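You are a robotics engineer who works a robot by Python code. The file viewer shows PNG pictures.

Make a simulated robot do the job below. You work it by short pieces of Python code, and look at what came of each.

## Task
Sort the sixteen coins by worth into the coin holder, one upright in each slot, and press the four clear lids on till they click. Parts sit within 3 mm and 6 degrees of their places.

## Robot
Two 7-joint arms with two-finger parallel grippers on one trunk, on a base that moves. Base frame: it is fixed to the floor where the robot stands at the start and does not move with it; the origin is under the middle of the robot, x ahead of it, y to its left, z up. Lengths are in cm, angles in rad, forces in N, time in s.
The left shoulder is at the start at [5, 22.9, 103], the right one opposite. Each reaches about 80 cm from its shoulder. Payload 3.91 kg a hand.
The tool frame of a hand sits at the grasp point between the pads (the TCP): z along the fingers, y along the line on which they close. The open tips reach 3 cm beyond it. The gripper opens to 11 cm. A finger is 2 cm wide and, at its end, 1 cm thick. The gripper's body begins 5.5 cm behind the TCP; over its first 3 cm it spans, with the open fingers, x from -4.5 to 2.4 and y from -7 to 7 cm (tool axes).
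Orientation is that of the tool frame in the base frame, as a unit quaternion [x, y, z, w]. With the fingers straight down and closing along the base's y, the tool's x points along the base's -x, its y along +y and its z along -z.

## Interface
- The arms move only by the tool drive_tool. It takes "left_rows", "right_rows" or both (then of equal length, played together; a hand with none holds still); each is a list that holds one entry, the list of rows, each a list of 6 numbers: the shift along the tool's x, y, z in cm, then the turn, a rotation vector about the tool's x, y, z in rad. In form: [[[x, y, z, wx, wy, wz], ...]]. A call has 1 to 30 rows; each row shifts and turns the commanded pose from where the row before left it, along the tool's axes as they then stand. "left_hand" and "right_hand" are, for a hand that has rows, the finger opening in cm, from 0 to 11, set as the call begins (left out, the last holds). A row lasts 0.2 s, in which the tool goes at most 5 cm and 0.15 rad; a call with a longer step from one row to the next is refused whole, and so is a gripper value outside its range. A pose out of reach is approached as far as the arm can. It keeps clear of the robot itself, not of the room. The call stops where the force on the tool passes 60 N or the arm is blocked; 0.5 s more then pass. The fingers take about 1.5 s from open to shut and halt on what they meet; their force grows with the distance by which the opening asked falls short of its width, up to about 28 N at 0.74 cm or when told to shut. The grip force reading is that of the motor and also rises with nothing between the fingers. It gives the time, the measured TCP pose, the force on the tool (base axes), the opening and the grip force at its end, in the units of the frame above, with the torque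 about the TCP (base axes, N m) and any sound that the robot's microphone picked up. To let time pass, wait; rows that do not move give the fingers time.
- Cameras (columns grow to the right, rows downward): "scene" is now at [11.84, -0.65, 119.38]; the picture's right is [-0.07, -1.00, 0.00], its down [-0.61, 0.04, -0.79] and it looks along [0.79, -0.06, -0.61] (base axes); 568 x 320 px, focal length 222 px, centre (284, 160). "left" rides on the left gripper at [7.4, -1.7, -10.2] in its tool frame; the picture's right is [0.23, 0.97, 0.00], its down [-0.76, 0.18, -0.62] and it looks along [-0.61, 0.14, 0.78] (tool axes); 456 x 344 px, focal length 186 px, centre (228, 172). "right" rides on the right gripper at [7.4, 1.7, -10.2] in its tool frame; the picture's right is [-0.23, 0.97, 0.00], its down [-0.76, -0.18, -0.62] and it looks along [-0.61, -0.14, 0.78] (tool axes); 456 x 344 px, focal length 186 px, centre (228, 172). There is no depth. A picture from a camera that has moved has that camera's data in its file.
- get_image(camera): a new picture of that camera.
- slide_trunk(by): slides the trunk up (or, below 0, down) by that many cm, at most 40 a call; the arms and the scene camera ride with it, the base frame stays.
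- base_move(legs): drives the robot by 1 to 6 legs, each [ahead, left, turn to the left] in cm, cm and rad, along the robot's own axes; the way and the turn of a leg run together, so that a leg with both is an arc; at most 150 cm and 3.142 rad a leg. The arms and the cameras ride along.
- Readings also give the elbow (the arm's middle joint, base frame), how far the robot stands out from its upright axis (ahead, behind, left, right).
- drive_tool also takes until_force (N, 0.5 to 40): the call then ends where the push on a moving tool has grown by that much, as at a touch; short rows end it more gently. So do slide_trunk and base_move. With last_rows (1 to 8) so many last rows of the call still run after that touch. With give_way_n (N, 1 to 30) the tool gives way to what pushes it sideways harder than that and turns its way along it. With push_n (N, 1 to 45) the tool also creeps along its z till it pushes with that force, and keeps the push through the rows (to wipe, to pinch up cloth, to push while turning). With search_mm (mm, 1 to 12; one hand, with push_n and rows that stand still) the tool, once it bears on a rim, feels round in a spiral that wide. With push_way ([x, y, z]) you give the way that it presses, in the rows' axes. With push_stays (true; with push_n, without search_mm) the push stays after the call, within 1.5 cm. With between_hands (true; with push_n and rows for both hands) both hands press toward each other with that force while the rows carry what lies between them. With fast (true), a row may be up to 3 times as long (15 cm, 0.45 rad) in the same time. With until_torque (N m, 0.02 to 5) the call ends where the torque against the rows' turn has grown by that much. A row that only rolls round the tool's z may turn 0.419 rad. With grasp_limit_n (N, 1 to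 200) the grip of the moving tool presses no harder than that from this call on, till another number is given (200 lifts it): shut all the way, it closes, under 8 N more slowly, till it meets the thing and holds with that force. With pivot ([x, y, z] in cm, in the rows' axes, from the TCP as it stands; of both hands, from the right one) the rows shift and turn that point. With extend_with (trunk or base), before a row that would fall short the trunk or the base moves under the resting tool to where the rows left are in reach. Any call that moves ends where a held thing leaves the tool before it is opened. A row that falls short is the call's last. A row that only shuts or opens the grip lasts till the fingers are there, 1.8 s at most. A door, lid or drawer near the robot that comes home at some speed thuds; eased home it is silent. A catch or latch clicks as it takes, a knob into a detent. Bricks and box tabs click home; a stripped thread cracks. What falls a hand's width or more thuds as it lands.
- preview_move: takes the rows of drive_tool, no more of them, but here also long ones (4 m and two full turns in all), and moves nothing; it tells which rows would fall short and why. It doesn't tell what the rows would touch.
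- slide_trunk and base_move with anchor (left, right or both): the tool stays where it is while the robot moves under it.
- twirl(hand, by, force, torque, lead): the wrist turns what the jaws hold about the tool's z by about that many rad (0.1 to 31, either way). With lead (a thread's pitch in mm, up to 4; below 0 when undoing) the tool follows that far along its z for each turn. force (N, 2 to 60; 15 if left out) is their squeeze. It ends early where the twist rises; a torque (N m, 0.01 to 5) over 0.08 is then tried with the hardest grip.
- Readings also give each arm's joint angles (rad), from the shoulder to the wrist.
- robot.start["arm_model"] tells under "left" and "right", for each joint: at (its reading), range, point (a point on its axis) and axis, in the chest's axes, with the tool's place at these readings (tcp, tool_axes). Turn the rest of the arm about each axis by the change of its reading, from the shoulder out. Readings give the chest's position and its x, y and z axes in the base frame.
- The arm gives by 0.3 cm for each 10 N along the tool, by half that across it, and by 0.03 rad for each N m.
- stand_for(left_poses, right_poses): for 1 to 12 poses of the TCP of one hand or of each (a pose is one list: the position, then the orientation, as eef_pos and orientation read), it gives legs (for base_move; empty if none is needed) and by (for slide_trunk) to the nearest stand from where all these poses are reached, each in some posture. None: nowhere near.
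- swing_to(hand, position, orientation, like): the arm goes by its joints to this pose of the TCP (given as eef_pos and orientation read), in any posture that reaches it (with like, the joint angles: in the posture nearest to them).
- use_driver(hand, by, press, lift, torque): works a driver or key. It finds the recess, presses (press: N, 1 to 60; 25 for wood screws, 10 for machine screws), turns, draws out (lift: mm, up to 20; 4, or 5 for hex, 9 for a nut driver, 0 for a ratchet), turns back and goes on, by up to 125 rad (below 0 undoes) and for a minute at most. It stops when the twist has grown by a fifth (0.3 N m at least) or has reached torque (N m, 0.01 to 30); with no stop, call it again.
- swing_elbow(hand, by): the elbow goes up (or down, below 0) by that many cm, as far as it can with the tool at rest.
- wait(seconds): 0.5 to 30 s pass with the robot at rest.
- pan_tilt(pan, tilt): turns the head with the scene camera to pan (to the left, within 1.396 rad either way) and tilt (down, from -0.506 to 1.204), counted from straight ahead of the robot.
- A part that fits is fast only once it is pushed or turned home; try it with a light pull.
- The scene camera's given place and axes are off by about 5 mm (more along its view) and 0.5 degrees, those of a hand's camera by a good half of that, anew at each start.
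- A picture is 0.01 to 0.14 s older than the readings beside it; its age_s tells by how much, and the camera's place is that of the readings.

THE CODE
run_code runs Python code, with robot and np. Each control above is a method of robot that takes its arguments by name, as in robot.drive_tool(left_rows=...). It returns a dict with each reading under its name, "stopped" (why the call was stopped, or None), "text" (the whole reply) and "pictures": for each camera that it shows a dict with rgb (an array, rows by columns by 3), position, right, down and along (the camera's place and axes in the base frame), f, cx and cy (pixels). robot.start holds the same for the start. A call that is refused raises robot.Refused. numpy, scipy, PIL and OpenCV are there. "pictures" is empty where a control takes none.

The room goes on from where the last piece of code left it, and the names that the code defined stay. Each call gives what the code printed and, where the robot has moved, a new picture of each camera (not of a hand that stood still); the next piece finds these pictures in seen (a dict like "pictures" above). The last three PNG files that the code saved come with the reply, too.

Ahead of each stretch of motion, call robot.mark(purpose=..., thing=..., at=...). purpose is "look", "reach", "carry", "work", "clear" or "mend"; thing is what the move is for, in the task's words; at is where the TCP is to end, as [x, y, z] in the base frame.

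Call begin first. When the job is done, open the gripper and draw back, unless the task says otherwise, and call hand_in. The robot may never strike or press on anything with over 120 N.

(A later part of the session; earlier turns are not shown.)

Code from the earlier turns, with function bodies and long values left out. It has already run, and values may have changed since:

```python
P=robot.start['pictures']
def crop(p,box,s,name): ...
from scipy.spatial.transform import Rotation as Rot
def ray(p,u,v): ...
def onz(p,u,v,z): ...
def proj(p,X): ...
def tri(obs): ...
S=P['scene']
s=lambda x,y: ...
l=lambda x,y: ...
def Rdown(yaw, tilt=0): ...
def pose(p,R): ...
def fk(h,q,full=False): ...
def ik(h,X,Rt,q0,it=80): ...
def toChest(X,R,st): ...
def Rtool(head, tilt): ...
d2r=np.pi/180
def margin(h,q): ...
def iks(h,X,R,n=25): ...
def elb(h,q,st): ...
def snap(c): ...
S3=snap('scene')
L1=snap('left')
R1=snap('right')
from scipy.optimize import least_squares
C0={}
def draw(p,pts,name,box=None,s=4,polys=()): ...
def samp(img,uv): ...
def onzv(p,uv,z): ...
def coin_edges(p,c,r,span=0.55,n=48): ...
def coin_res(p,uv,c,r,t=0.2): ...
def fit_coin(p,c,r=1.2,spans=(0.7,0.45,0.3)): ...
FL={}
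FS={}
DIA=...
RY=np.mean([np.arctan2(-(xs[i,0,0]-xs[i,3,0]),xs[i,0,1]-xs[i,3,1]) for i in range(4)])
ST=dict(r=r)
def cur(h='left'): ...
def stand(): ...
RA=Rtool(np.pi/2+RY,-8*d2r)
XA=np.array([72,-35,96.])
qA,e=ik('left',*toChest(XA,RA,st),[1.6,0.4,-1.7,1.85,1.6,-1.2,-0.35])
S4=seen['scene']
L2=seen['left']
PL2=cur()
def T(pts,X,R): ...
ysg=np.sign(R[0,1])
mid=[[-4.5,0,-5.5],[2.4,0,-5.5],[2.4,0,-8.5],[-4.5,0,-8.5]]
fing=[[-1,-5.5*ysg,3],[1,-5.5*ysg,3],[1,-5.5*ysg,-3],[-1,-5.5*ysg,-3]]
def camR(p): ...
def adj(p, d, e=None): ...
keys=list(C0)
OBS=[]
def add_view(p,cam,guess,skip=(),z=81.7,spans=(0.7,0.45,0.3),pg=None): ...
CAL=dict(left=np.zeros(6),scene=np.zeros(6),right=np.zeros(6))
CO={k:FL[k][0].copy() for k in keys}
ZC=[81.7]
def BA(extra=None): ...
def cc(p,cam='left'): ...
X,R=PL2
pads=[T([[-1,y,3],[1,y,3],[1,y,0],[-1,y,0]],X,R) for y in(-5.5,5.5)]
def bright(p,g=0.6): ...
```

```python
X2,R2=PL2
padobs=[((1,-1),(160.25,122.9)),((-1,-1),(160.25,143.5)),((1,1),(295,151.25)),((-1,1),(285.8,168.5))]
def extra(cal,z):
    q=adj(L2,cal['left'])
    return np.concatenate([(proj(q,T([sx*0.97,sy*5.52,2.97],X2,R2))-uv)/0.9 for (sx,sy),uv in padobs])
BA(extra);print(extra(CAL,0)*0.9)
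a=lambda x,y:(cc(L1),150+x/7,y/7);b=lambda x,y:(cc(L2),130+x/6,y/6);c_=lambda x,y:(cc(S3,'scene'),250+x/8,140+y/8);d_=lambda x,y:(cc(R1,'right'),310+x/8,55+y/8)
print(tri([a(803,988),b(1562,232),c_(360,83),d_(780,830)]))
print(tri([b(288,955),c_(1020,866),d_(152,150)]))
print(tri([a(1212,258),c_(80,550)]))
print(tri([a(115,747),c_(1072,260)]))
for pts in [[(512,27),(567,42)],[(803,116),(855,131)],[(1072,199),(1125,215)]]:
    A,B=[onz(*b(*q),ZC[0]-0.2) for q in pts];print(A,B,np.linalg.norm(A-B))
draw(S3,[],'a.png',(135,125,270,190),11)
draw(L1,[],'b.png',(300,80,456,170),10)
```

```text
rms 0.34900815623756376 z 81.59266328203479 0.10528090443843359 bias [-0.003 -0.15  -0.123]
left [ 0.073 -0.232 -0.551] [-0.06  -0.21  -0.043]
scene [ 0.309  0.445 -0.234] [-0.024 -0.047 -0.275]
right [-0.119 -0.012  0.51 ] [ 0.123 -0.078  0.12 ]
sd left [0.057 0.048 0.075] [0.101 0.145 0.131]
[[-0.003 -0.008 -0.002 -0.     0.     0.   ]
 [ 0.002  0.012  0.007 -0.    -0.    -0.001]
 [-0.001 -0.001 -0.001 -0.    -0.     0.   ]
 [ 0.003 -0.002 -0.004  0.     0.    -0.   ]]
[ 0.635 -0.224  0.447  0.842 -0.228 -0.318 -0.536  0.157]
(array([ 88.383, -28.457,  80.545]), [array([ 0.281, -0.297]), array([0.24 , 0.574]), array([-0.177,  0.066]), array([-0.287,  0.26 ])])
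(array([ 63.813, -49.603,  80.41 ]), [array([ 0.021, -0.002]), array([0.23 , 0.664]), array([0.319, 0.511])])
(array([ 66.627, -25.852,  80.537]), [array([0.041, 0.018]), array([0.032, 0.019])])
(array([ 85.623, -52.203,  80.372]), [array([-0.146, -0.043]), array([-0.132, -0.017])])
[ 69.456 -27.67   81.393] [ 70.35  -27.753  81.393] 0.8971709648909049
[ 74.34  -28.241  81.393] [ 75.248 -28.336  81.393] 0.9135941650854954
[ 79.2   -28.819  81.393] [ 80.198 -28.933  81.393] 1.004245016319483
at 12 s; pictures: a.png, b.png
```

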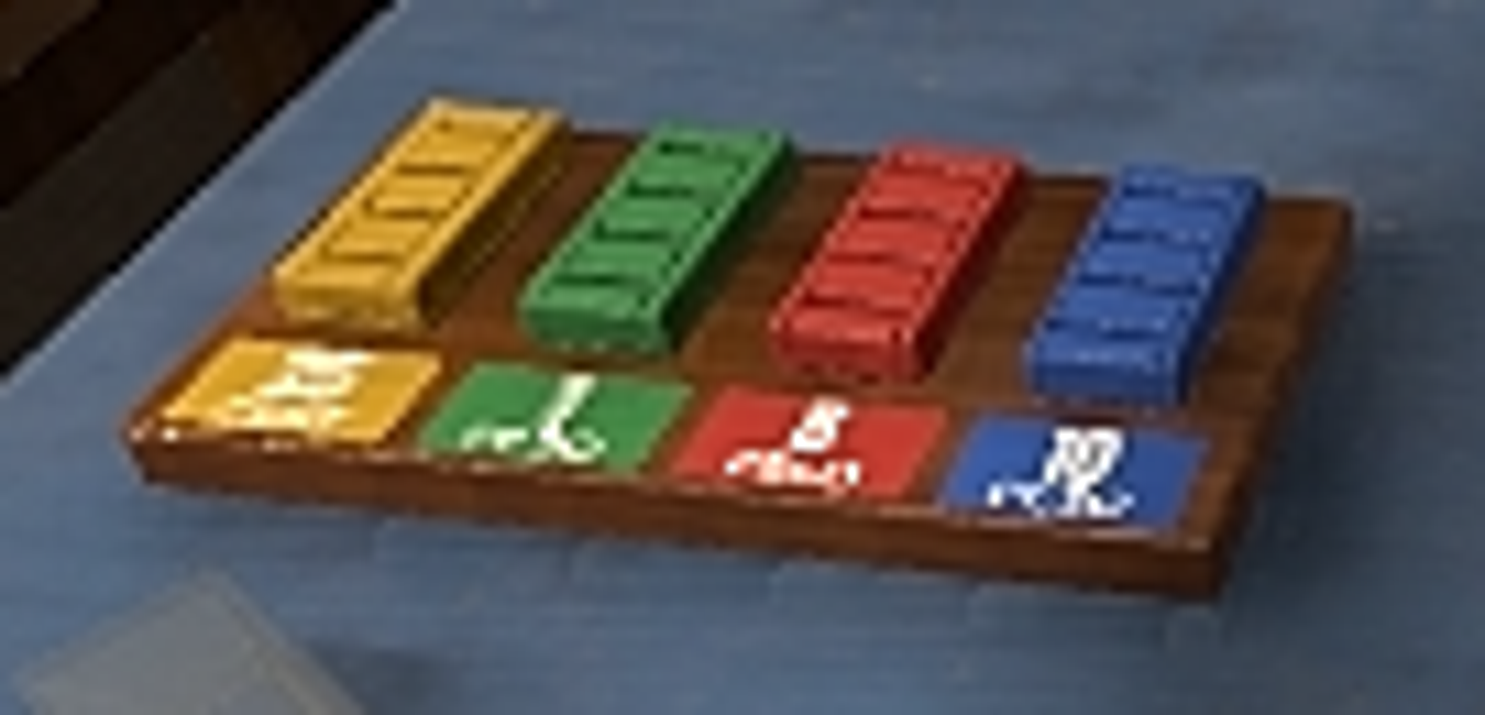

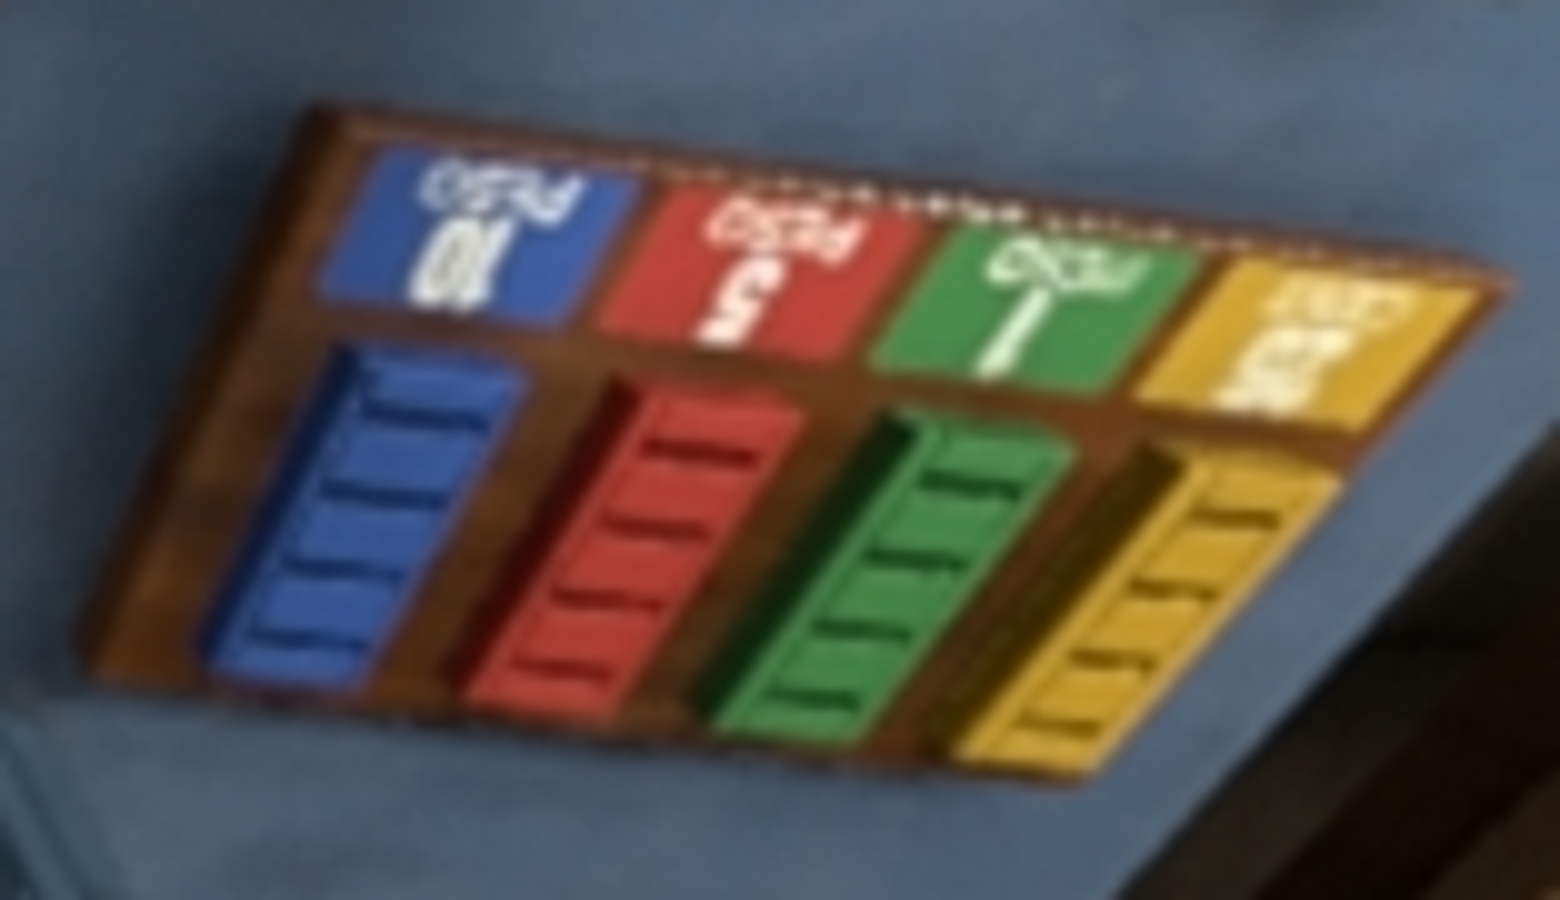

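```python
s=lambda x,y:(cc(S3,'scene'),135+x/11,125+y/11);l=lambda x,y:(cc(L1),300+x/10,80+y/10)
print('base near right top',tri([s(1208,545),l(340,125)]))
print('base near left top',tri([s(122,430),l(1520,275)]))
print('base far right top',tri([s(1350,200),l(100,675)]))
print('label blue',tri([s(1210,437),l(318,302)]),tri([s(985,412),l(555,332)]))
print('label yel',tri([s(230,338),l(1360,432)]))
sl_s={'b':[(1115,333),(1137,281),(1160,235),(1180,193)],'r':[(857,306),(888,258),(917,213),(943,172)],'g':[(607,280),(642,235),(678,190),(706,148)],'y':[(362,253),(402,209),(440,168),(482,127)]}
sl_l={'b':[(422,416),(383,495),(345,570),(308,640)],'r':[(698,449),(652,527),(607,600),(560,668)],'g':[(970,484),(915,560),(862,630),(810,698)],'y':[(1235,516),(1172,590),(1112,660),(1055,727)]}
SL0={}
for b_ in 'brgy':
    for i in range(4):
        SL0[b_,i],e=tri([s(*sl_s[b_][i]),l(*sl_l[b_][i])]);print(b_,i,SL0[b_,i],np.round(e,1).ravel())
print('blue top corners',tri([s(1172,365),l(360,360)])[0],tri([s(1025,350),l(528,382)])[0],tri([s(1262,175),l(215,675)])[0],tri([s(1125,165),l(358,692)])[0])
print('yel top corners',tri([s(412,285),l(1190,462)])[0],tri([s(272,270),l(1340,482)])[0],tri([s(560,112),l(950,760)])[0],tri([s(432,98),l(1085,778)])[0])
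draw(S3,[],'a.png',(125,165,190,225),16)
draw(L1,[],'b.png',(400,10,456,95),12)
draw(S,[],'c.png',(255,135,305,170),20)
```

```text
base near right top (array([ 74.248, -19.388,  81.878]), [array([0.169, 0.119]), array([0.233, 0.109])])
base near left top (array([71.137,  5.976, 81.998]), [array([0.164, 0.143]), array([0.293, 0.11 ])])
base far right top (array([ 86.639, -18.071,  82.34 ]), [array([-0.116, -0.091]), array([-0.156, -0.091])])
label blue (array([ 77.463, -18.018,  82.057]), [array([-0.189, -0.141]), array([-0.261, -0.132])]) (array([ 76.866, -12.738,  82.069]), [array([-0.014, -0.012]), array([-0.021, -0.01 ])])
label yel (array([74.721,  6.009, 81.905]), [array([0.14 , 0.127]), array([0.243, 0.104])])
b 0 [ 78.803 -15.316  83.447] [0. 0. 0. 0.]
b 1 [ 80.543 -15.136  83.613] [0.1 0.1 0.1 0.1]
b 2 [ 82.308 -14.948  83.674] [0. 0. 0. 0.]
b 3 [ 84.097 -14.698  83.632] [0.  0.  0.1 0. ]
r 0 [78.079 -9.158 83.476] [0.1 0.1 0.2 0.1]
r 1 [79.837 -9.013 83.594] [0.1 0.  0.1 0. ]
r 2 [81.592 -8.857 83.669] [0. 0. 0. 0.]
r 3 [83.41  -8.622 83.588] [0.1 0.1 0.1 0.1]
g 0 [77.386 -2.992 83.51 ] [0.1 0.1 0.2 0.1]
g 1 [79.188 -2.774 83.513] [0.1 0.1 0.1 0.1]
g 2 [80.912 -2.728 83.648] [0.1 0.1 0.1 0.1]
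g 3 [82.764 -2.397 83.57 ] [0.2 0.2 0.4 0.2]
y 0 [76.653  3.105 83.595] [0.2 0.2 0.4 0.2]
y 1 [78.46   3.328 83.582] [0.2 0.2 0.4 0.2]
y 2 [80.28   3.585 83.528] [0.2 0.2 0.4 0.2]
y 3 [82.053  3.614 83.631] [0.1 0.1 0.2 0.1]
blue top corners [ 78.065 -17.133  83.393] [ 77.622 -13.647  83.496] [ 85.417 -16.294  83.612] [ 85.116 -12.709  83.455]
yel top corners [75.853  1.116 83.61 ] [75.483  4.655 83.595] [83.564  2.426 83.289] [83.239  6.01  83.287]
at 12 s; pictures: a.png, b.png, c.png
```

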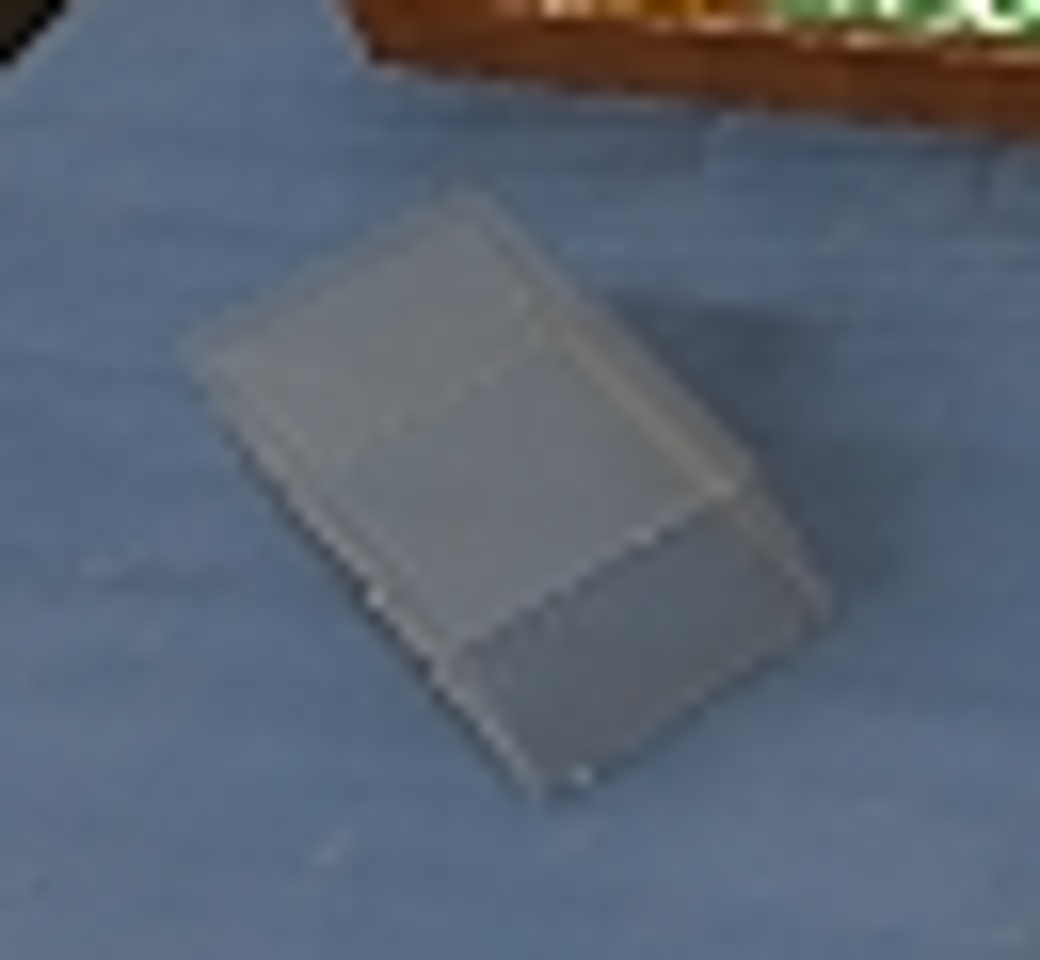

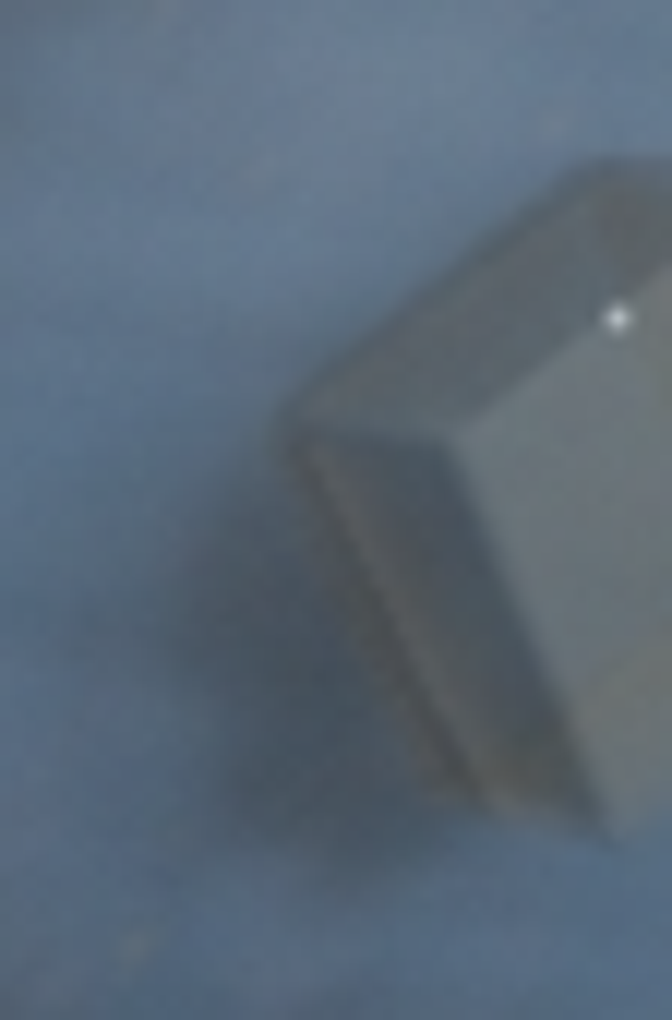

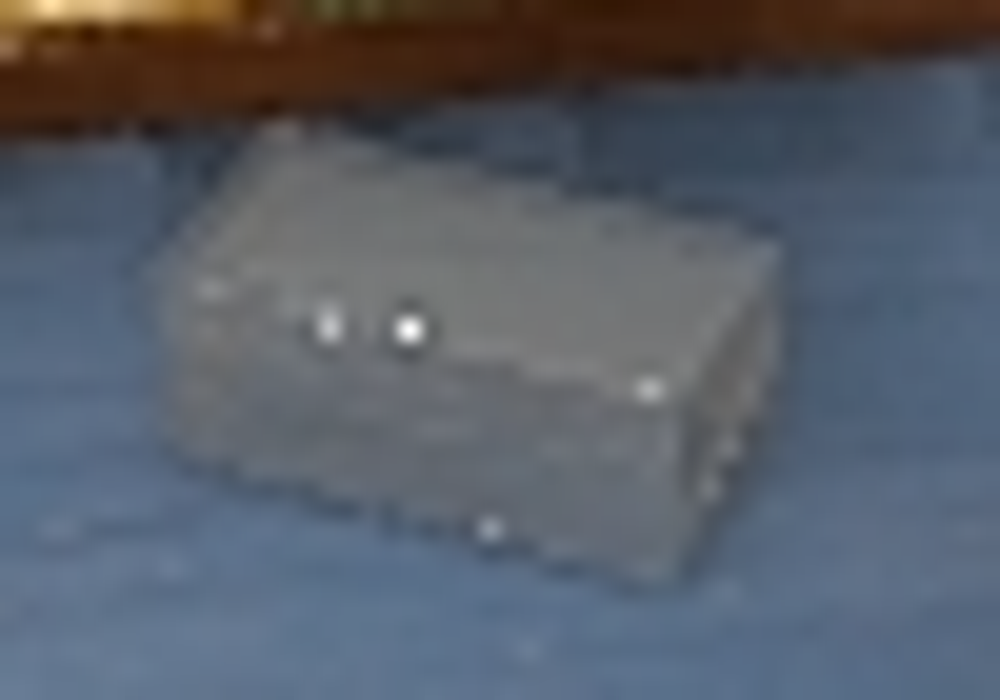

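```python
s=lambda x,y:(cc(S3,'scene'),125+x/16,165+y/16)
b1=onz(*s(538,805),80);b2=onz(*s(835,618),80);print(b1,b2,np.linalg.norm(b1-b2))
for z in (83.5,84,84.5):
    tp=[onz(*s(*q),z) for q in [(440,675),(755,470),(465,185),(180,350)]];print(z,np.round(tp,2).tolist())
HY=0.116
cp=np.array([-0.6,0,2.68])
for phi in (62,66,70):
    R=Rtool(HY,phi*d2r);th=(90-phi)*d2r
    d1=(3-cp[2])*np.cos(th)+(1-cp[0])*np.sin(th);d2=(3-cp[2])*np.sin(th)+(1+cp[0])*np.cos(th)
    X=np.array([76.7,3.1,83.55+d2+0.1])-R@cp
    print(phi,'d1 %.2f d2 %.2f'%(d1,d2),[T(q,X,R).round(1).tolist() for q in ([-4.5,0,-5.5],[-4.5,0,-10],[-3.8,0,-12],[-4.2,0,-19])])
```

```text
[59.859 -5.762 80.   ] [63.555 -7.613 80.   ] 4.133205413022385
83.5 [[59.35, -6.23, 83.5], [63.23, -7.88, 83.5], [66.74, -0.58, 83.5], [63.04, 0.93, 83.5]]
84 [[59.07, -6.69, 84.0], [62.89, -8.31, 84.0], [66.35, -1.11, 84.0], [62.7, 0.37, 84.0]]
84.5 [[58.78, -7.14, 84.5], [62.56, -8.74, 84.5], [65.97, -1.64, 84.5], [62.37, -0.18, 84.5]]
62 d1 1.03 d2 0.50 [[67.7, 2.1, 84.6], [63.8, 1.6, 86.7], [62.3, 1.4, 88.2], [56.0, 0.7, 91.2]]
66 d1 0.94 d2 0.50 [[67.7, 2.1, 83.9], [63.6, 1.6, 85.7], [62.1, 1.4, 87.2], [55.6, 0.6, 89.7]]
70 d1 0.85 d2 0.49 [[67.7, 2.1, 83.3], [63.5, 1.6, 84.8], [61.9, 1.4, 86.1], [55.2, 0.6, 88.2]]
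at 12 s; pictures: none, as the robot has not moved
```

```python
from scipy.spatial.transform import Slerp
from scipy.interpolate import PchipInterpolator
def rows_from(poses,X0,R0):
    rows=[]
    for X,R in poses:
        rows.append(np.r_[R0.T@(X-X0),Rot.from_matrix(R0.T@R).as_rotvec()].tolist());X0,R0=X,R
    return rows
def resample(dense,vmax=3.5,wmax=0.135,ramp=2):
    # dense: list of (X,R); returns poses at row times with soft start and end
    ds=[max(np.linalg.norm(b[0]-a[0])/vmax,Rot.from_matrix(a[1].T@b[1]).magnitude()/wmax,1e-6) for a,b in zip(dense,dense[1:])]
    S_=np.r_[0,np.cumsum(ds)];n=1
    while True:
        w=np.minimum(1,np.minimum(np.arange(1,n+1),np.arange(n,0,-1))/(ramp+1))
        if w.sum()>=S_[-1]:break
        n+=1
    sv=np.minimum(np.cumsum(w)/w.sum()*S_[-1],S_[-1]);Xs=np.array([d[0] for d in dense]);sl=Slerp(S_,Rot.from_matrix([d[1] for d in dense]))
    return [(np.array([np.interp(t,S_,Xs[:,i]) for i in range(3)]),sl(t).as_matrix()) for t in sv]
def line(X0,R0,X1,R1,pt=np.zeros(3),n=30):
    sl=Slerp([0,1],Rot.from_matrix([R0,R1]));P0=X0+R0@pt;P1=X1+R1@pt;out=[]
    for t in np.linspace(0,1,n):
        R=sl(t).as_matrix();out.append((P0+(P1-P0)*t-R@pt,R))
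    return out
def brief(r,h='left'):
    print('t',r['t'],'stop',r['stopped'],'pos',r[h+'_eef_pos'],'F',r[h+'_force'],'gap',r[h+'_finger_gap'],r[h+'_grasp_force'],'q',np.round(r[h+'_joint angles'],2).tolist(),'elb',r[h+'_elbow'],'chz',r['chest position'][2])
    ex=[ln for ln in r['text'].split('\n') if not ln.startswith(('t:','left_','right_','trunk travel','robot x','stands out','chest ','head pan'))]
    if ex: print('  ',ex)
def drive(poses,gap=None,h='left',tail=0,**kw):
    rows=rows_from(poses,*cur(h))+[[0]*6]*tail
    for i in range(0,len(rows),30):
        a={h+'_rows':[rows[i:i+30]]}
        if gap is not None and i==0: a[h+'_hand']=gap
        r=robot.drive_tool(**a,**kw);ST['r']=r
        if r['stopped']: break
    brief(r,h);return r
def err(X,R,h='left'):
    x,Rc=cur(h);print('   err',(x-X).round(3),np.degrees(Rot.from_matrix(Rc@R.T).as_rotvec()).round(2))
TH=22*d2r;PHI=68*d2r;CP=np.array([-0.58,0,2.68])
RP=Rtool(np.pi/2+RY,-TH)
def pickpose(k,up=0): return CO[k]+[0,0,-0.1+up]-RP@CP
k=(0,1)
Xh=pickpose(k,3.0)
robot.mark(purpose="reach",thing="10 peso coin",at=pickpose(k).tolist())
r=drive(resample(line(*cur(),Xh,RP,CP),vmax=2.5),gap=3.6);err(Xh,RP)
L3=snap('left');PL3=cur()
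X,R=cur();g_=r['left_finger_gap']/2
def circ(c,r_,n=40,u=(1,0,0),v=(0,1,0)): return [np.array(c)+r_*(np.cos(a)*np.array(u)+np.sin(a)*np.array(v)) for a in np.linspace(0,2*np.pi,n,endpoint=False)]
draw(cc(L3),[],'a.png',(130,30,400,230),6,polys=[T([[-1,y,3],[1,y,3],[1,y,0],[-1,y,0]],X,R) for y in(-g_,g_)]+[circ(CO[k],DIA[k]/2) for k in keys])
```

```text
t 13.9 stop None pos [69.22, -33.98, 86.82] F [-0.5, 0.2, -0.5] gap 3.57 0.0 q [1.58, 0.68, -1.54, 1.93, 1.76, -1.25, -0.46] elb [58.65, 0.74, 103.27] chz 102.92
   ["left joints allow a turn about the tool's z of: [2.443, -3.491]"]
   err [ 0.097 -0.027  0.06 ] [-0.22  0.   -0.04]
at 14 s; pictures: scene, left, a.png
```

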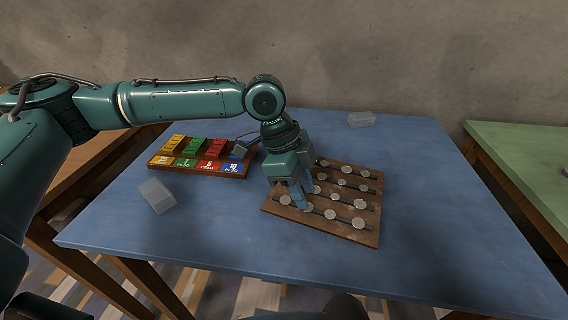

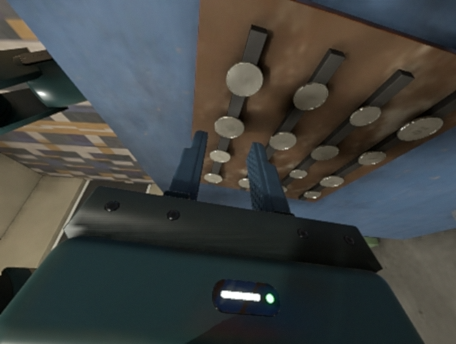

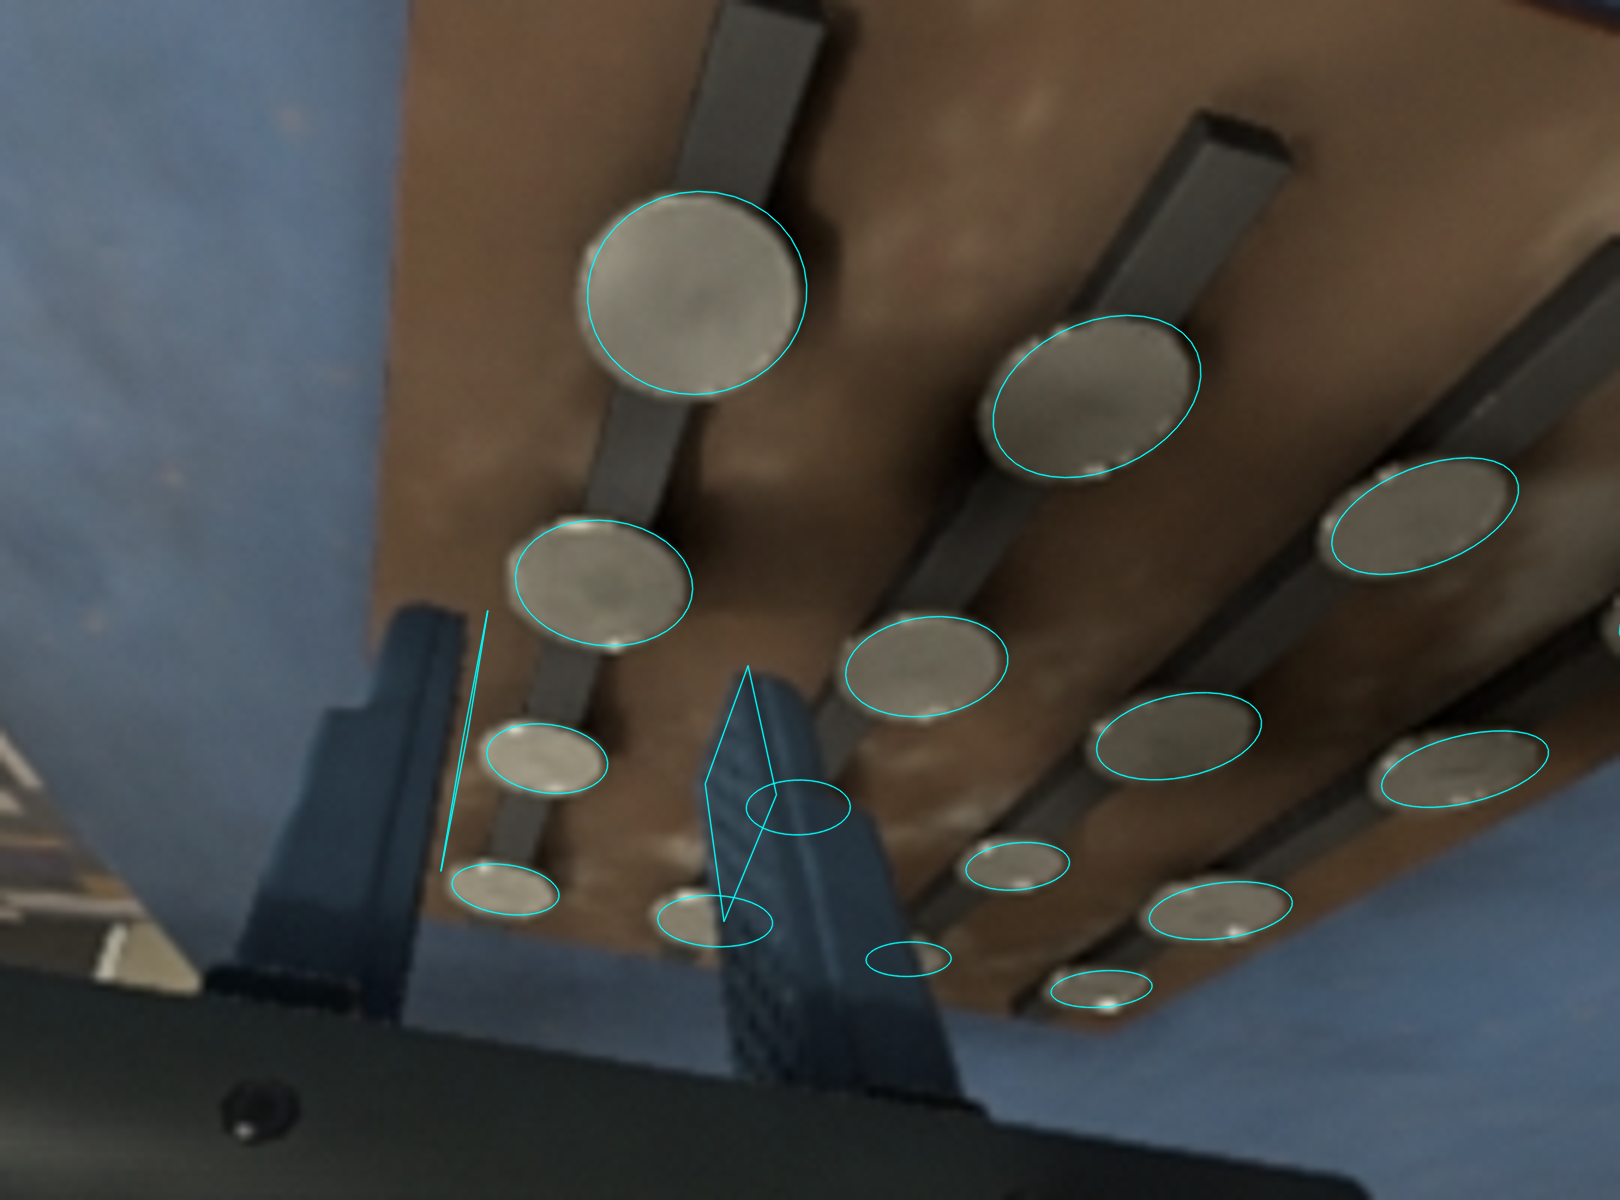

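```python
print(add_view(L3,'left',CO,skip=[(1,2),(1,3),(2,3)],z=ZC[0],spans=(0.4,0.3),pg=cc(L3)))
X3,R3=PL3
padobs3=[((1,-1),(207.8,133)),((1,1),(253,142.7)),((-1,1),(246.3,161.7))]
def extra(cal,z):
    q=adj(L2,cal['left']);q3=adj(L3,cal['left'])
    def res(dg): return np.concatenate([(proj(q,T([sx*0.97,sy*(5.5+dg),2.97],X2,R2))-uv)/0.8 for (sx,sy),uv in padobs]+[(proj(q3,T([sx*0.97,sy*(1.785+dg),2.97],X3,R3))-uv)/0.8 for (sx,sy),uv in padobs3])
    r0=res(0.1);j=(res(0.11)-r0)/0.01;dg=-(j@r0)/(j@j);ST['dg']=0.1+dg
    return r0+j*dg
BA(extra);print(extra(CAL,0)*0.8,ST['dg'])
for k in keys: print(k,CO[k])
g_=1.785+ST['dg']
draw(bright(cc(L3)),[],'a.png',(180,100,290,190),14,polys=[T([[-1,y,3],[1,y,3],[1,y,0],[-1,y,0]],X3,R3) for y in(-g_,g_)]+[circ(CO[k],DIA[k]/2) for k in keys])
b=lambda x,y:(cc(L3),130+x/6,30+y/6)
for top,bot in [((1208,143),(1202,112)),((1287,167),(1275,125))]:
    A=onz(*b(*top),ZC[0]-0.2);zs=np.linspace(79.5,81.4,191);d=[np.linalg.norm(onz(*b(*bot),z)[:2]-A[:2]) for z in zs];print(A,zs[np.argmin(d)],min(d))
print(tri([(cc(L3),130+1128/6,30+1033/6),(cc(L1),150+115/7,747/7)]))
```

```text
skip (0, 3) 0.03919174846063922 2.2910020578786416
skip (3, 3) 0.07542074939941124 2.056686306845695
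11
rms 0.43739680614258075 z 81.64446940505583 0.059199295096981276 bias [-0.011 -0.119 -0.098]
left [ 0.163 -0.27  -0.809] [-0.237 -0.255 -0.128]
scene [ 0.235  0.345 -0.559] [-0.03  -0.079 -0.284]
right [-0.281  0.066  0.297] [ 0.111 -0.019  0.13 ]
sd left [0.046 0.034 0.072] [0.067 0.136 0.1  ]
[[ 0.016 -0.004  0.025  0.    -0.001  0.   ]
 [-0.031 -0.013  0.004  0.     0.    -0.001]
 [-0.002 -0.001  0.    -0.    -0.     0.   ]
 [ 0.002 -0.003 -0.002  0.     0.    -0.   ]
 [ 0.015  0.022 -0.027  0.     0.     0.001]]
[-0.365  0.186 -0.468  0.848 -1.111  0.188 -1.244  0.312  1.364 -0.486  1.602 -0.552  1.457 -0.841] 0.1137322228378749
(0, 0) [ 69.492 -30.547  81.644]
(0, 1) [ 68.915 -35.419  81.644]
(0, 2) [ 68.329 -40.283  81.644]
(0, 3) [ 67.686 -45.877  81.644]
(1, 0) [ 74.489 -31.127  81.644]
(1, 1) [ 74.27  -36.341  81.644]
(1, 2) [ 73.337 -40.866  81.644]
(1, 3) [ 72.703 -46.208  81.644]
(2, 0) [ 79.407 -32.157  81.644]
(2, 1) [ 78.975 -37.26   81.644]
(2, 2) [ 78.251 -42.036  81.644]
(2, 3) [ 77.652 -46.965  81.644]
(3, 0) [ 84.432 -32.673  81.644]
(3, 1) [ 83.916 -37.137  81.644]
(3, 2) [ 83.05  -42.857  81.644]
(3, 3) [ 82.686 -47.335  81.644]
[ 74.322 -28.151  81.444] 80.91000000000001 0.033152373945816674
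[ 75.206 -28.262  81.444] 80.71000000000001 0.031697491862802275
(array([ 85.825, -52.058,  80.625]), [array([-1.688, -0.35 ]), array([0.373, 1.288])])
at 14 s; pictures: a.png
```

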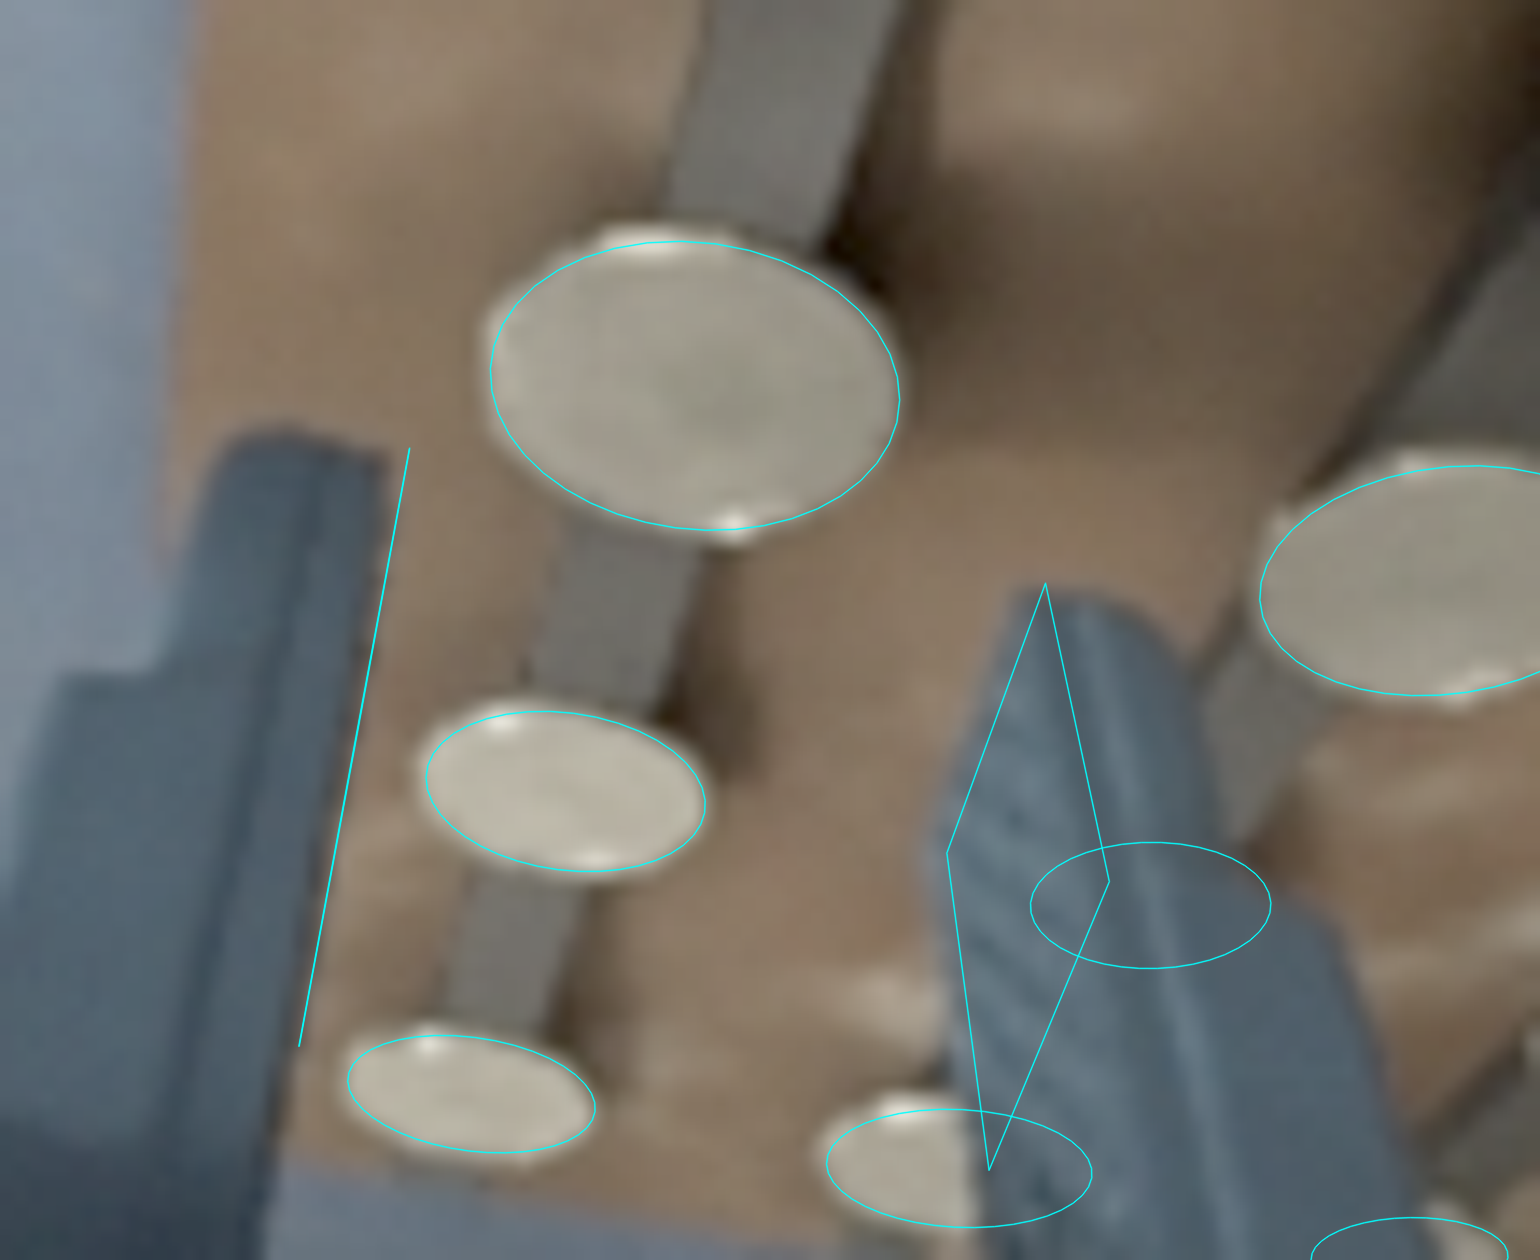

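```python
def proj(p,X):
    d=np.asarray(X,float)-np.array(p['position']); z=d@np.array(p['along'])
    x=(d@np.array(p['right']))/z;y=(d@np.array(p['down']))/z;s_=1+p.get('k1',0)*(x*x+y*y)
    return np.stack([p['cx']+p['f']*x*s_,p['cy']+p['f']*y*s_],-1)
def dirs(p,uv):
    uv=np.asarray(uv,float);xd=(uv[...,0]-p['cx'])/p['f'];yd=(uv[...,1]-p['cy'])/p['f'];x,y=xd,yd
    if p.get('k1',0):
        for _ in range(6): s_=1+p['k1']*(x*x+y*y);x=xd/s_;y=yd/s_
    return np.array(p['along'])+x[...,None]*np.array(p['right'])+y[...,None]*np.array(p['down'])
def ray(p,u,v):
    d=dirs(p,np.array([u,v]));return np.array(p['position'],float),d/np.linalg.norm(d)
def onzv(p,uv,z):
    d=dirs(p,uv);o=np.array(p['position']);return o+d*((z-o[2])/d[...,2])[...,None]
def edge_pts(p,A,B,w=3,n=40,sign=0,ch=None):
    img=p['rgb'].astype(float);img=img@np.array(ch if ch is not None else [1,0,-1])
    Pp=proj(p,np.linspace(A,B,n));t=Pp[-1]-Pp[0];t/=np.linalg.norm(t);nv=np.array([-t[1],t[0]]);ss=np.linspace(-w,w,int(w*10)+1);out=[]
    for q in Pp:
        if not(w<q[0]<2*p['cx']-w and w<q[1]<2*p['cy']-w): continue
        I=np.mean([samp(img,q+ss[:,None]*nv+t*a) for a in(-1,0,1)],0);G=np.gradient(I);G=np.abs(G) if sign==0 else G*sign
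        j=np.argmax(G);ww=np.clip(G-0.5*G[j],0,None)*(np.abs(ss-ss[j])<1.6)
        if G[j]>0.8: out.append(q+nv*(ww@ss)/ww.sum())
    return np.array(out)
# straightness of long edges in the left camera
for nm,p,A,B in [('table front L2',L2,(51.2,0,80),(52.8,-15,80)),('table front start',P['left'],(50.2,9,80),(55.5,-38,80))]:
    uv=edge_pts(cc(p),np.array(A,float),np.array(B,float),w=5,n=60,ch=[0,0,1])
    if len(uv)>10:
        m=uv.mean(0);U,_,Vt=np.linalg.svd(uv-m);a_=(uv-m)@Vt[0];b_=(uv-m)@Vt[1];print(nm,len(uv),a_.min(),a_.max(),np.polyfit(a_,b_,2)[0]*a_.max()**2,b_.std())
BC=np.array([[66.6,-25.85],[88.4,-28.45],[85.65,-52.2],[63.85,-49.6]])
for nm,p,cam in [('L1',L1,'left'),('L2',L2,'left'),('L3',L3,'left'),('S3',S3,'scene'),('R1',R1,'right')]:
    q=cc(p,cam);ux=np.array([np.cos(RY),np.sin(RY),0]);uy=np.array([-np.sin(RY),np.cos(RY),0]);o=[]
    for e,(i,j,ax,rng_) in dict(left=(0,1,uy,(.1,.9)),far=(1,2,ux,(.1,.6)),right=(2,3,uy,(.8,.97) if nm=='L3' else (.4,.9)),near=(3,0,ux,(.4,.9))).items():
        A=np.r_[BC[i],80.55];B=np.r_[BC[j],80.55];uv=edge_pts(q,A+(B-A)*rng_[0],A+(B-A)*rng_[1],w=4)
        if len(uv)>6: o.append((e,[round(float(np.median(onzv(q,uv,z)@ax)),2) for z in(80.4,80.6,80.8)]))
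    print(nm,o)
```

```text
table front start 60 -115.78723243807295 122.3023909679177 -2.0244369386615833 1.2043894340139176
L1 [('left', [-17.56, -17.64, -17.72]), ('far', [91.27, 91.18, 91.09]), ('right', [-41.77, -41.73, -41.69]), ('near', [69.07, 69.09, 69.11])]
L2 [('left', [-17.56, -17.55, -17.55]), ('far', [91.43, 91.29, 91.15]), ('right', [-41.95, -41.75, -41.55]), ('near', [69.13, 69.16, 69.2])]
L3 [('left', [-17.67, -17.62, -17.56]), ('far', [91.64, 91.32, 91.01]), ('right', [-42.43, -42.0, -41.57]), ('near', [69.04, 69.07, 69.1])]
S3 [('left', [-17.51, -17.59, -17.67]), ('far', [91.51, 91.26, 91.02]), ('right', [-41.77, -41.72, -41.68]), ('near', [68.88, 68.75, 68.62])]
R1 [('left', [-17.38, -17.6, -17.82]), ('far', [91.32, 91.16, 91.0]), ('right', [-41.89, -41.98, -42.07]), ('near', [69.05, 69.0, 68.95])]
at 14 s; pictures: none, as the robot has not moved
```

```python
def adj(p,d,e=None):
    Rc=camR(p);o=np.array(p['position'],float)+Rc@d[:3];Rn=Rc@Rot.from_rotvec(d[3:6]).as_matrix()
    if e is not None: o=o+e[:3];Rn=Rot.from_rotvec(e[3:]).as_matrix()@Rn
    q=dict(p);q.update(position=o,right=Rn[:,0],down=Rn[:,1],along=Rn[:,2])
    if len(d)>6: q.update(f=p['f']*(1+d[6]),k1=d[7],cx=p['cx']+d[8],cy=p['cy']+d[9])
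    return q
for c in CAL: CAL[c]=np.r_[CAL[c][:6],0,0,0,0]
BE=[]
for p,cam,_ in OBS:
    q=cc(p,cam);o={}
    for e,(i,j,rng_) in enumerate([(0,1,(.1,.9)),(1,2,(.1,.6) if p is not L3 else (.65,.95)),(2,3,(.8,.97) if p is L3 else (.4,.9)),(3,0,(.4,.9))]):
        if p is R1 and e in(1,2): continue
        A=np.r_[BC[i],80.7];B=np.r_[BC[j],80.7];uv=edge_pts(q,A+(B-A)*rng_[0],A+(B-A)*rng_[1],w=4,n=20)
        if len(uv)>4:o[e]=uv
    BE.append(o)
BD=np.array([-17.6,91.15,-41.7,69.1,RY,80.7,0.5])
def BA(extra=None,lens=(0.01,0.05,1.0),verbose=True):
    cams=['left','scene','right'];n=len(OBS)
    def un(x): return {c:x[10*i:10*i+10] for i,c in enumerate(cams)},x[30:62].reshape(16,2),x[62],x[63:66],x[66:73],x[73:].reshape(n,6)
    def f(x):
        cal,xy,z,bias,bd,E=un(x);out=[]
        ux=np.array([np.cos(bd[4]),np.sin(bd[4]),0]);uy=np.array([-np.sin(bd[4]),np.cos(bd[4]),0])
        for iv,((p,cam,o),e) in enumerate(zip(OBS,E)):
            q=adj(p,cal[cam],e)
            for k,uv in o.items():
                c=np.r_[xy[keys.index(k)],z];sc=np.linalg.norm(c-q['position'])/p['f']
                rs=(coin_res(q,uv,c,DIA[k]/2)/sc-bias[cams.index(cam)])/0.5
                out.append(np.sign(rs)*np.sqrt(np.log1p(rs**2)))
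            if iv<len(BE):
              for ei,uv in BE[iv].items():
                ax=[uy,ux,uy,ux][ei];sg=[1,1,-1,-1][ei]
                A=onzv(q,uv,bd[5]);B=onzv(q,uv,bd[5]-bd[6]);sc=np.linalg.norm(A-q['position'],axis=1)/p['f']
                rs=np.minimum(sg*(A@ax-bd[ei]),sg*(B@ax-bd[ei]))/sc/0.6
                out.append(np.sign(rs)*np.sqrt(np.log1p(rs**2)))
            out.append(e/[.03,.03,.03,.001,.001,.001])
        for c in cams: out.append(cal[c]/np.r_[np.array([.25,.25,.5,.005,.005,.005])*(1.7 if c=='scene' else 1),lens[0],lens[1],lens[2],lens[2]])
        out.append(bias/0.3);out.append([(bd[6]-0.5)/0.2])
        if extra: out.append(extra(cal,z))
        return np.concatenate(out)
    x0=np.r_[CAL['left'],CAL['scene'],CAL['right'],np.array([CO[k][:2] for k in keys]).ravel(),ZC[0],np.zeros(3),BD,np.zeros(6*n)]
    s_=least_squares(f,x0,x_scale='jac');cal,xy,z,bias,bd,E=un(s_.x);BD[:]=bd
    sd=np.sqrt(np.diag(np.linalg.inv(s_.jac.T@s_.jac)))
    CAL.update(cal);ZC[0]=z
    for k,v in zip(keys,xy): CO[k]=np.r_[v,z]
    print('cost',s_.cost,'z',z,sd[62],'bias',bias,'board',bd)
    for c in cams: print(c,cal[c][:3],np.degrees(cal[c][3:6]),cal[c][6:])
    print('sd left',sd[:3],np.degrees(sd[3:6]),sd[6:10]);print(E.round(3))
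BA(extra,(1e-5,1e-5,1e-3));print(extra(CAL,0)*0.8,ST['dg'])
BA(extra);print(extra(CAL,0)*0.8,ST['dg'])
```

```text
cost 326.5468551021781 z 81.66318209026338 0.058676898989900375 bias [-0.008 -0.12  -0.097] board [-17.819  91.14  -41.861  69.054  -0.117  80.691   0.552]
left [ 0.16  -0.263 -0.841] [-0.24  -0.252 -0.112] [ 0. -0.  0. -0.]
scene [ 0.188  0.346 -0.547] [-0.012 -0.03  -0.286] [-0. -0.  0. -0.]
right [-0.284  0.066  0.278] [ 0.111 -0.013  0.147] [ 0. -0.  0.  0.]
sd left [0.045 0.034 0.074] [0.064 0.132 0.097] [0.    0.    0.001 0.001]
[[ 0.021 -0.002  0.025  0.    -0.001  0.   ]
 [-0.031 -0.014  0.002 -0.     0.    -0.001]
 [-0.001 -0.001 -0.001 -0.    -0.     0.   ]
 [ 0.    -0.004 -0.     0.     0.    -0.   ]
 [ 0.012  0.021 -0.026  0.     0.     0.001]]
[-0.309  0.178 -0.412  0.801 -1.135  0.128 -1.245  0.224  1.321 -0.525  1.66  -0.582  1.529 -0.906] 0.12187037169810495
cost 325.1767804232721 z 81.67238389789611 0.06125450890259728 bias [-0.008 -0.12  -0.096] board [-17.817  91.138 -41.863  69.05   -0.117  80.697   0.542]
left [ 0.151 -0.266 -0.877] [-0.168 -0.173 -0.105] [ 0.002  0.001  0.17  -0.264]
scene [ 0.228  0.346 -0.462] [ 0.07   0.033 -0.295] [-0.002  0.001  0.482 -0.285]
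right [-0.198  0.055  0.26 ] [-0.032 -0.03   0.143] [ 0.001 -0.001  0.241  0.419]
sd left [0.047 0.035 0.095] [0.145 0.166 0.103] [0.003 0.002 0.331 0.458]
[[ 0.02  -0.003  0.026  0.    -0.001 -0.   ]
 [-0.032 -0.01   0.003  0.     0.    -0.001]
 [-0.001 -0.001 -0.001 -0.    -0.     0.   ]
 [ 0.001 -0.003 -0.     0.    -0.    -0.   ]
 [ 0.013  0.017 -0.028  0.     0.     0.001]]
[-0.296  0.196 -0.425  0.804 -1.158  0.141 -1.249  0.22   1.328 -0.504  1.676 -0.558  1.549 -0.901] 0.12358150041737272
at 14 s; pictures: none, as the robot has not moved
```

```python
BA(extra,(1e-5,1e-5,1e-3))
TH=20*d2r;PHI=70*d2r;CP=np.array([-0.55,0,2.72]);RP=Rtool(np.pi/2+RY,-TH)
k=(0,1)
Xp=pickpose(k)
X0,R0=cur();sl=Slerp([0,1],Rot.from_matrix([R0,RP]))
poses=[(X0+(Xp-X0)*np.array([min(1,t*1.6),min(1,t*1.6),t]),sl(min(1,t*1.6)).as_matrix()) for t in (0.1,0.25,0.41,0.57,0.72,0.84,0.92,0.97,1.0)]
r=drive(poses,until_force=3);err(Xp,RP)
L4=snap('left');PL4=cur()
def showgrip(p,name='a.png',polys=(),box=(180,100,290,200),s=13,g=0.6,pts=()):
    X,R=cur();g_=ST['r']['left_finger_gap']/2+0.1
    draw(bright(cc(p),g),pts,name,box,s,polys=[T([[-1,y,3],[1,y,3],[1,y,0],[-1,y,0]],X,R) for y in(-g_,g_)]+list(polys))
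showgrip(L4,polys=[circ(CO[k],DIA[k]/2) for k in keys])
X,R=cur();print('coin in tool',R.T@(CO[k]-[0,0,0.1]-X),'low corner z',T([1,0,3],X,R))
```

```text
cost 326.5468554759539 z 81.66317867967328 0.05867687835184541 bias [-0.008 -0.12  -0.097] board [-17.819  91.14  -41.861  69.054  -0.117  80.691   0.552]
left [ 0.16  -0.263 -0.841] [-0.24  -0.252 -0.112] [ 0. -0.  0. -0.]
scene [ 0.188  0.346 -0.547] [-0.012 -0.03  -0.286] [-0. -0.  0. -0.]
right [-0.284  0.066  0.278] [ 0.111 -0.013  0.147] [ 0. -0.  0.  0.]
sd left [0.045 0.034 0.074] [0.064 0.132 0.097] [0.    0.    0.001 0.001]
[[ 0.021 -0.002  0.025  0.    -0.001  0.   ]
 [-0.031 -0.014  0.002 -0.     0.    -0.001]
 [-0.001 -0.001 -0.001 -0.    -0.     0.   ]
 [ 0.    -0.004 -0.     0.     0.    -0.   ]
 [ 0.012  0.021 -0.026  0.     0.     0.001]]
t 16.5 stop stopped in row 9 (left hand): the force on the tool changed by as much as was asked; the commanded pose now lies on the row's line, as far along as the tool got pos [69.01, -33.8, 83.93] F [-1.0, 0.3, -0.1] gap 3.57 0.1 q [1.55, 0.66, -1.58, 1.94, 1.69, -1.24, -0.45] elb [58.7, 0.39, 102.21] chz 102.91
   ["left joints allow a turn about the tool's z of: [2.443, -3.491]", "stopped in row 9 (left hand): the force on the tool changed by as much as was asked; the commanded pose now lies on the row's line, as far along as the tool got"]
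   err [-0.073  0.17  -0.001] [ 0.25 -0.23  0.02]
coin in tool [-0.714  0.084  2.771] low corner z [ 69.012 -33.872  80.769]
at 16 s; pictures: scene, left, a.png
```

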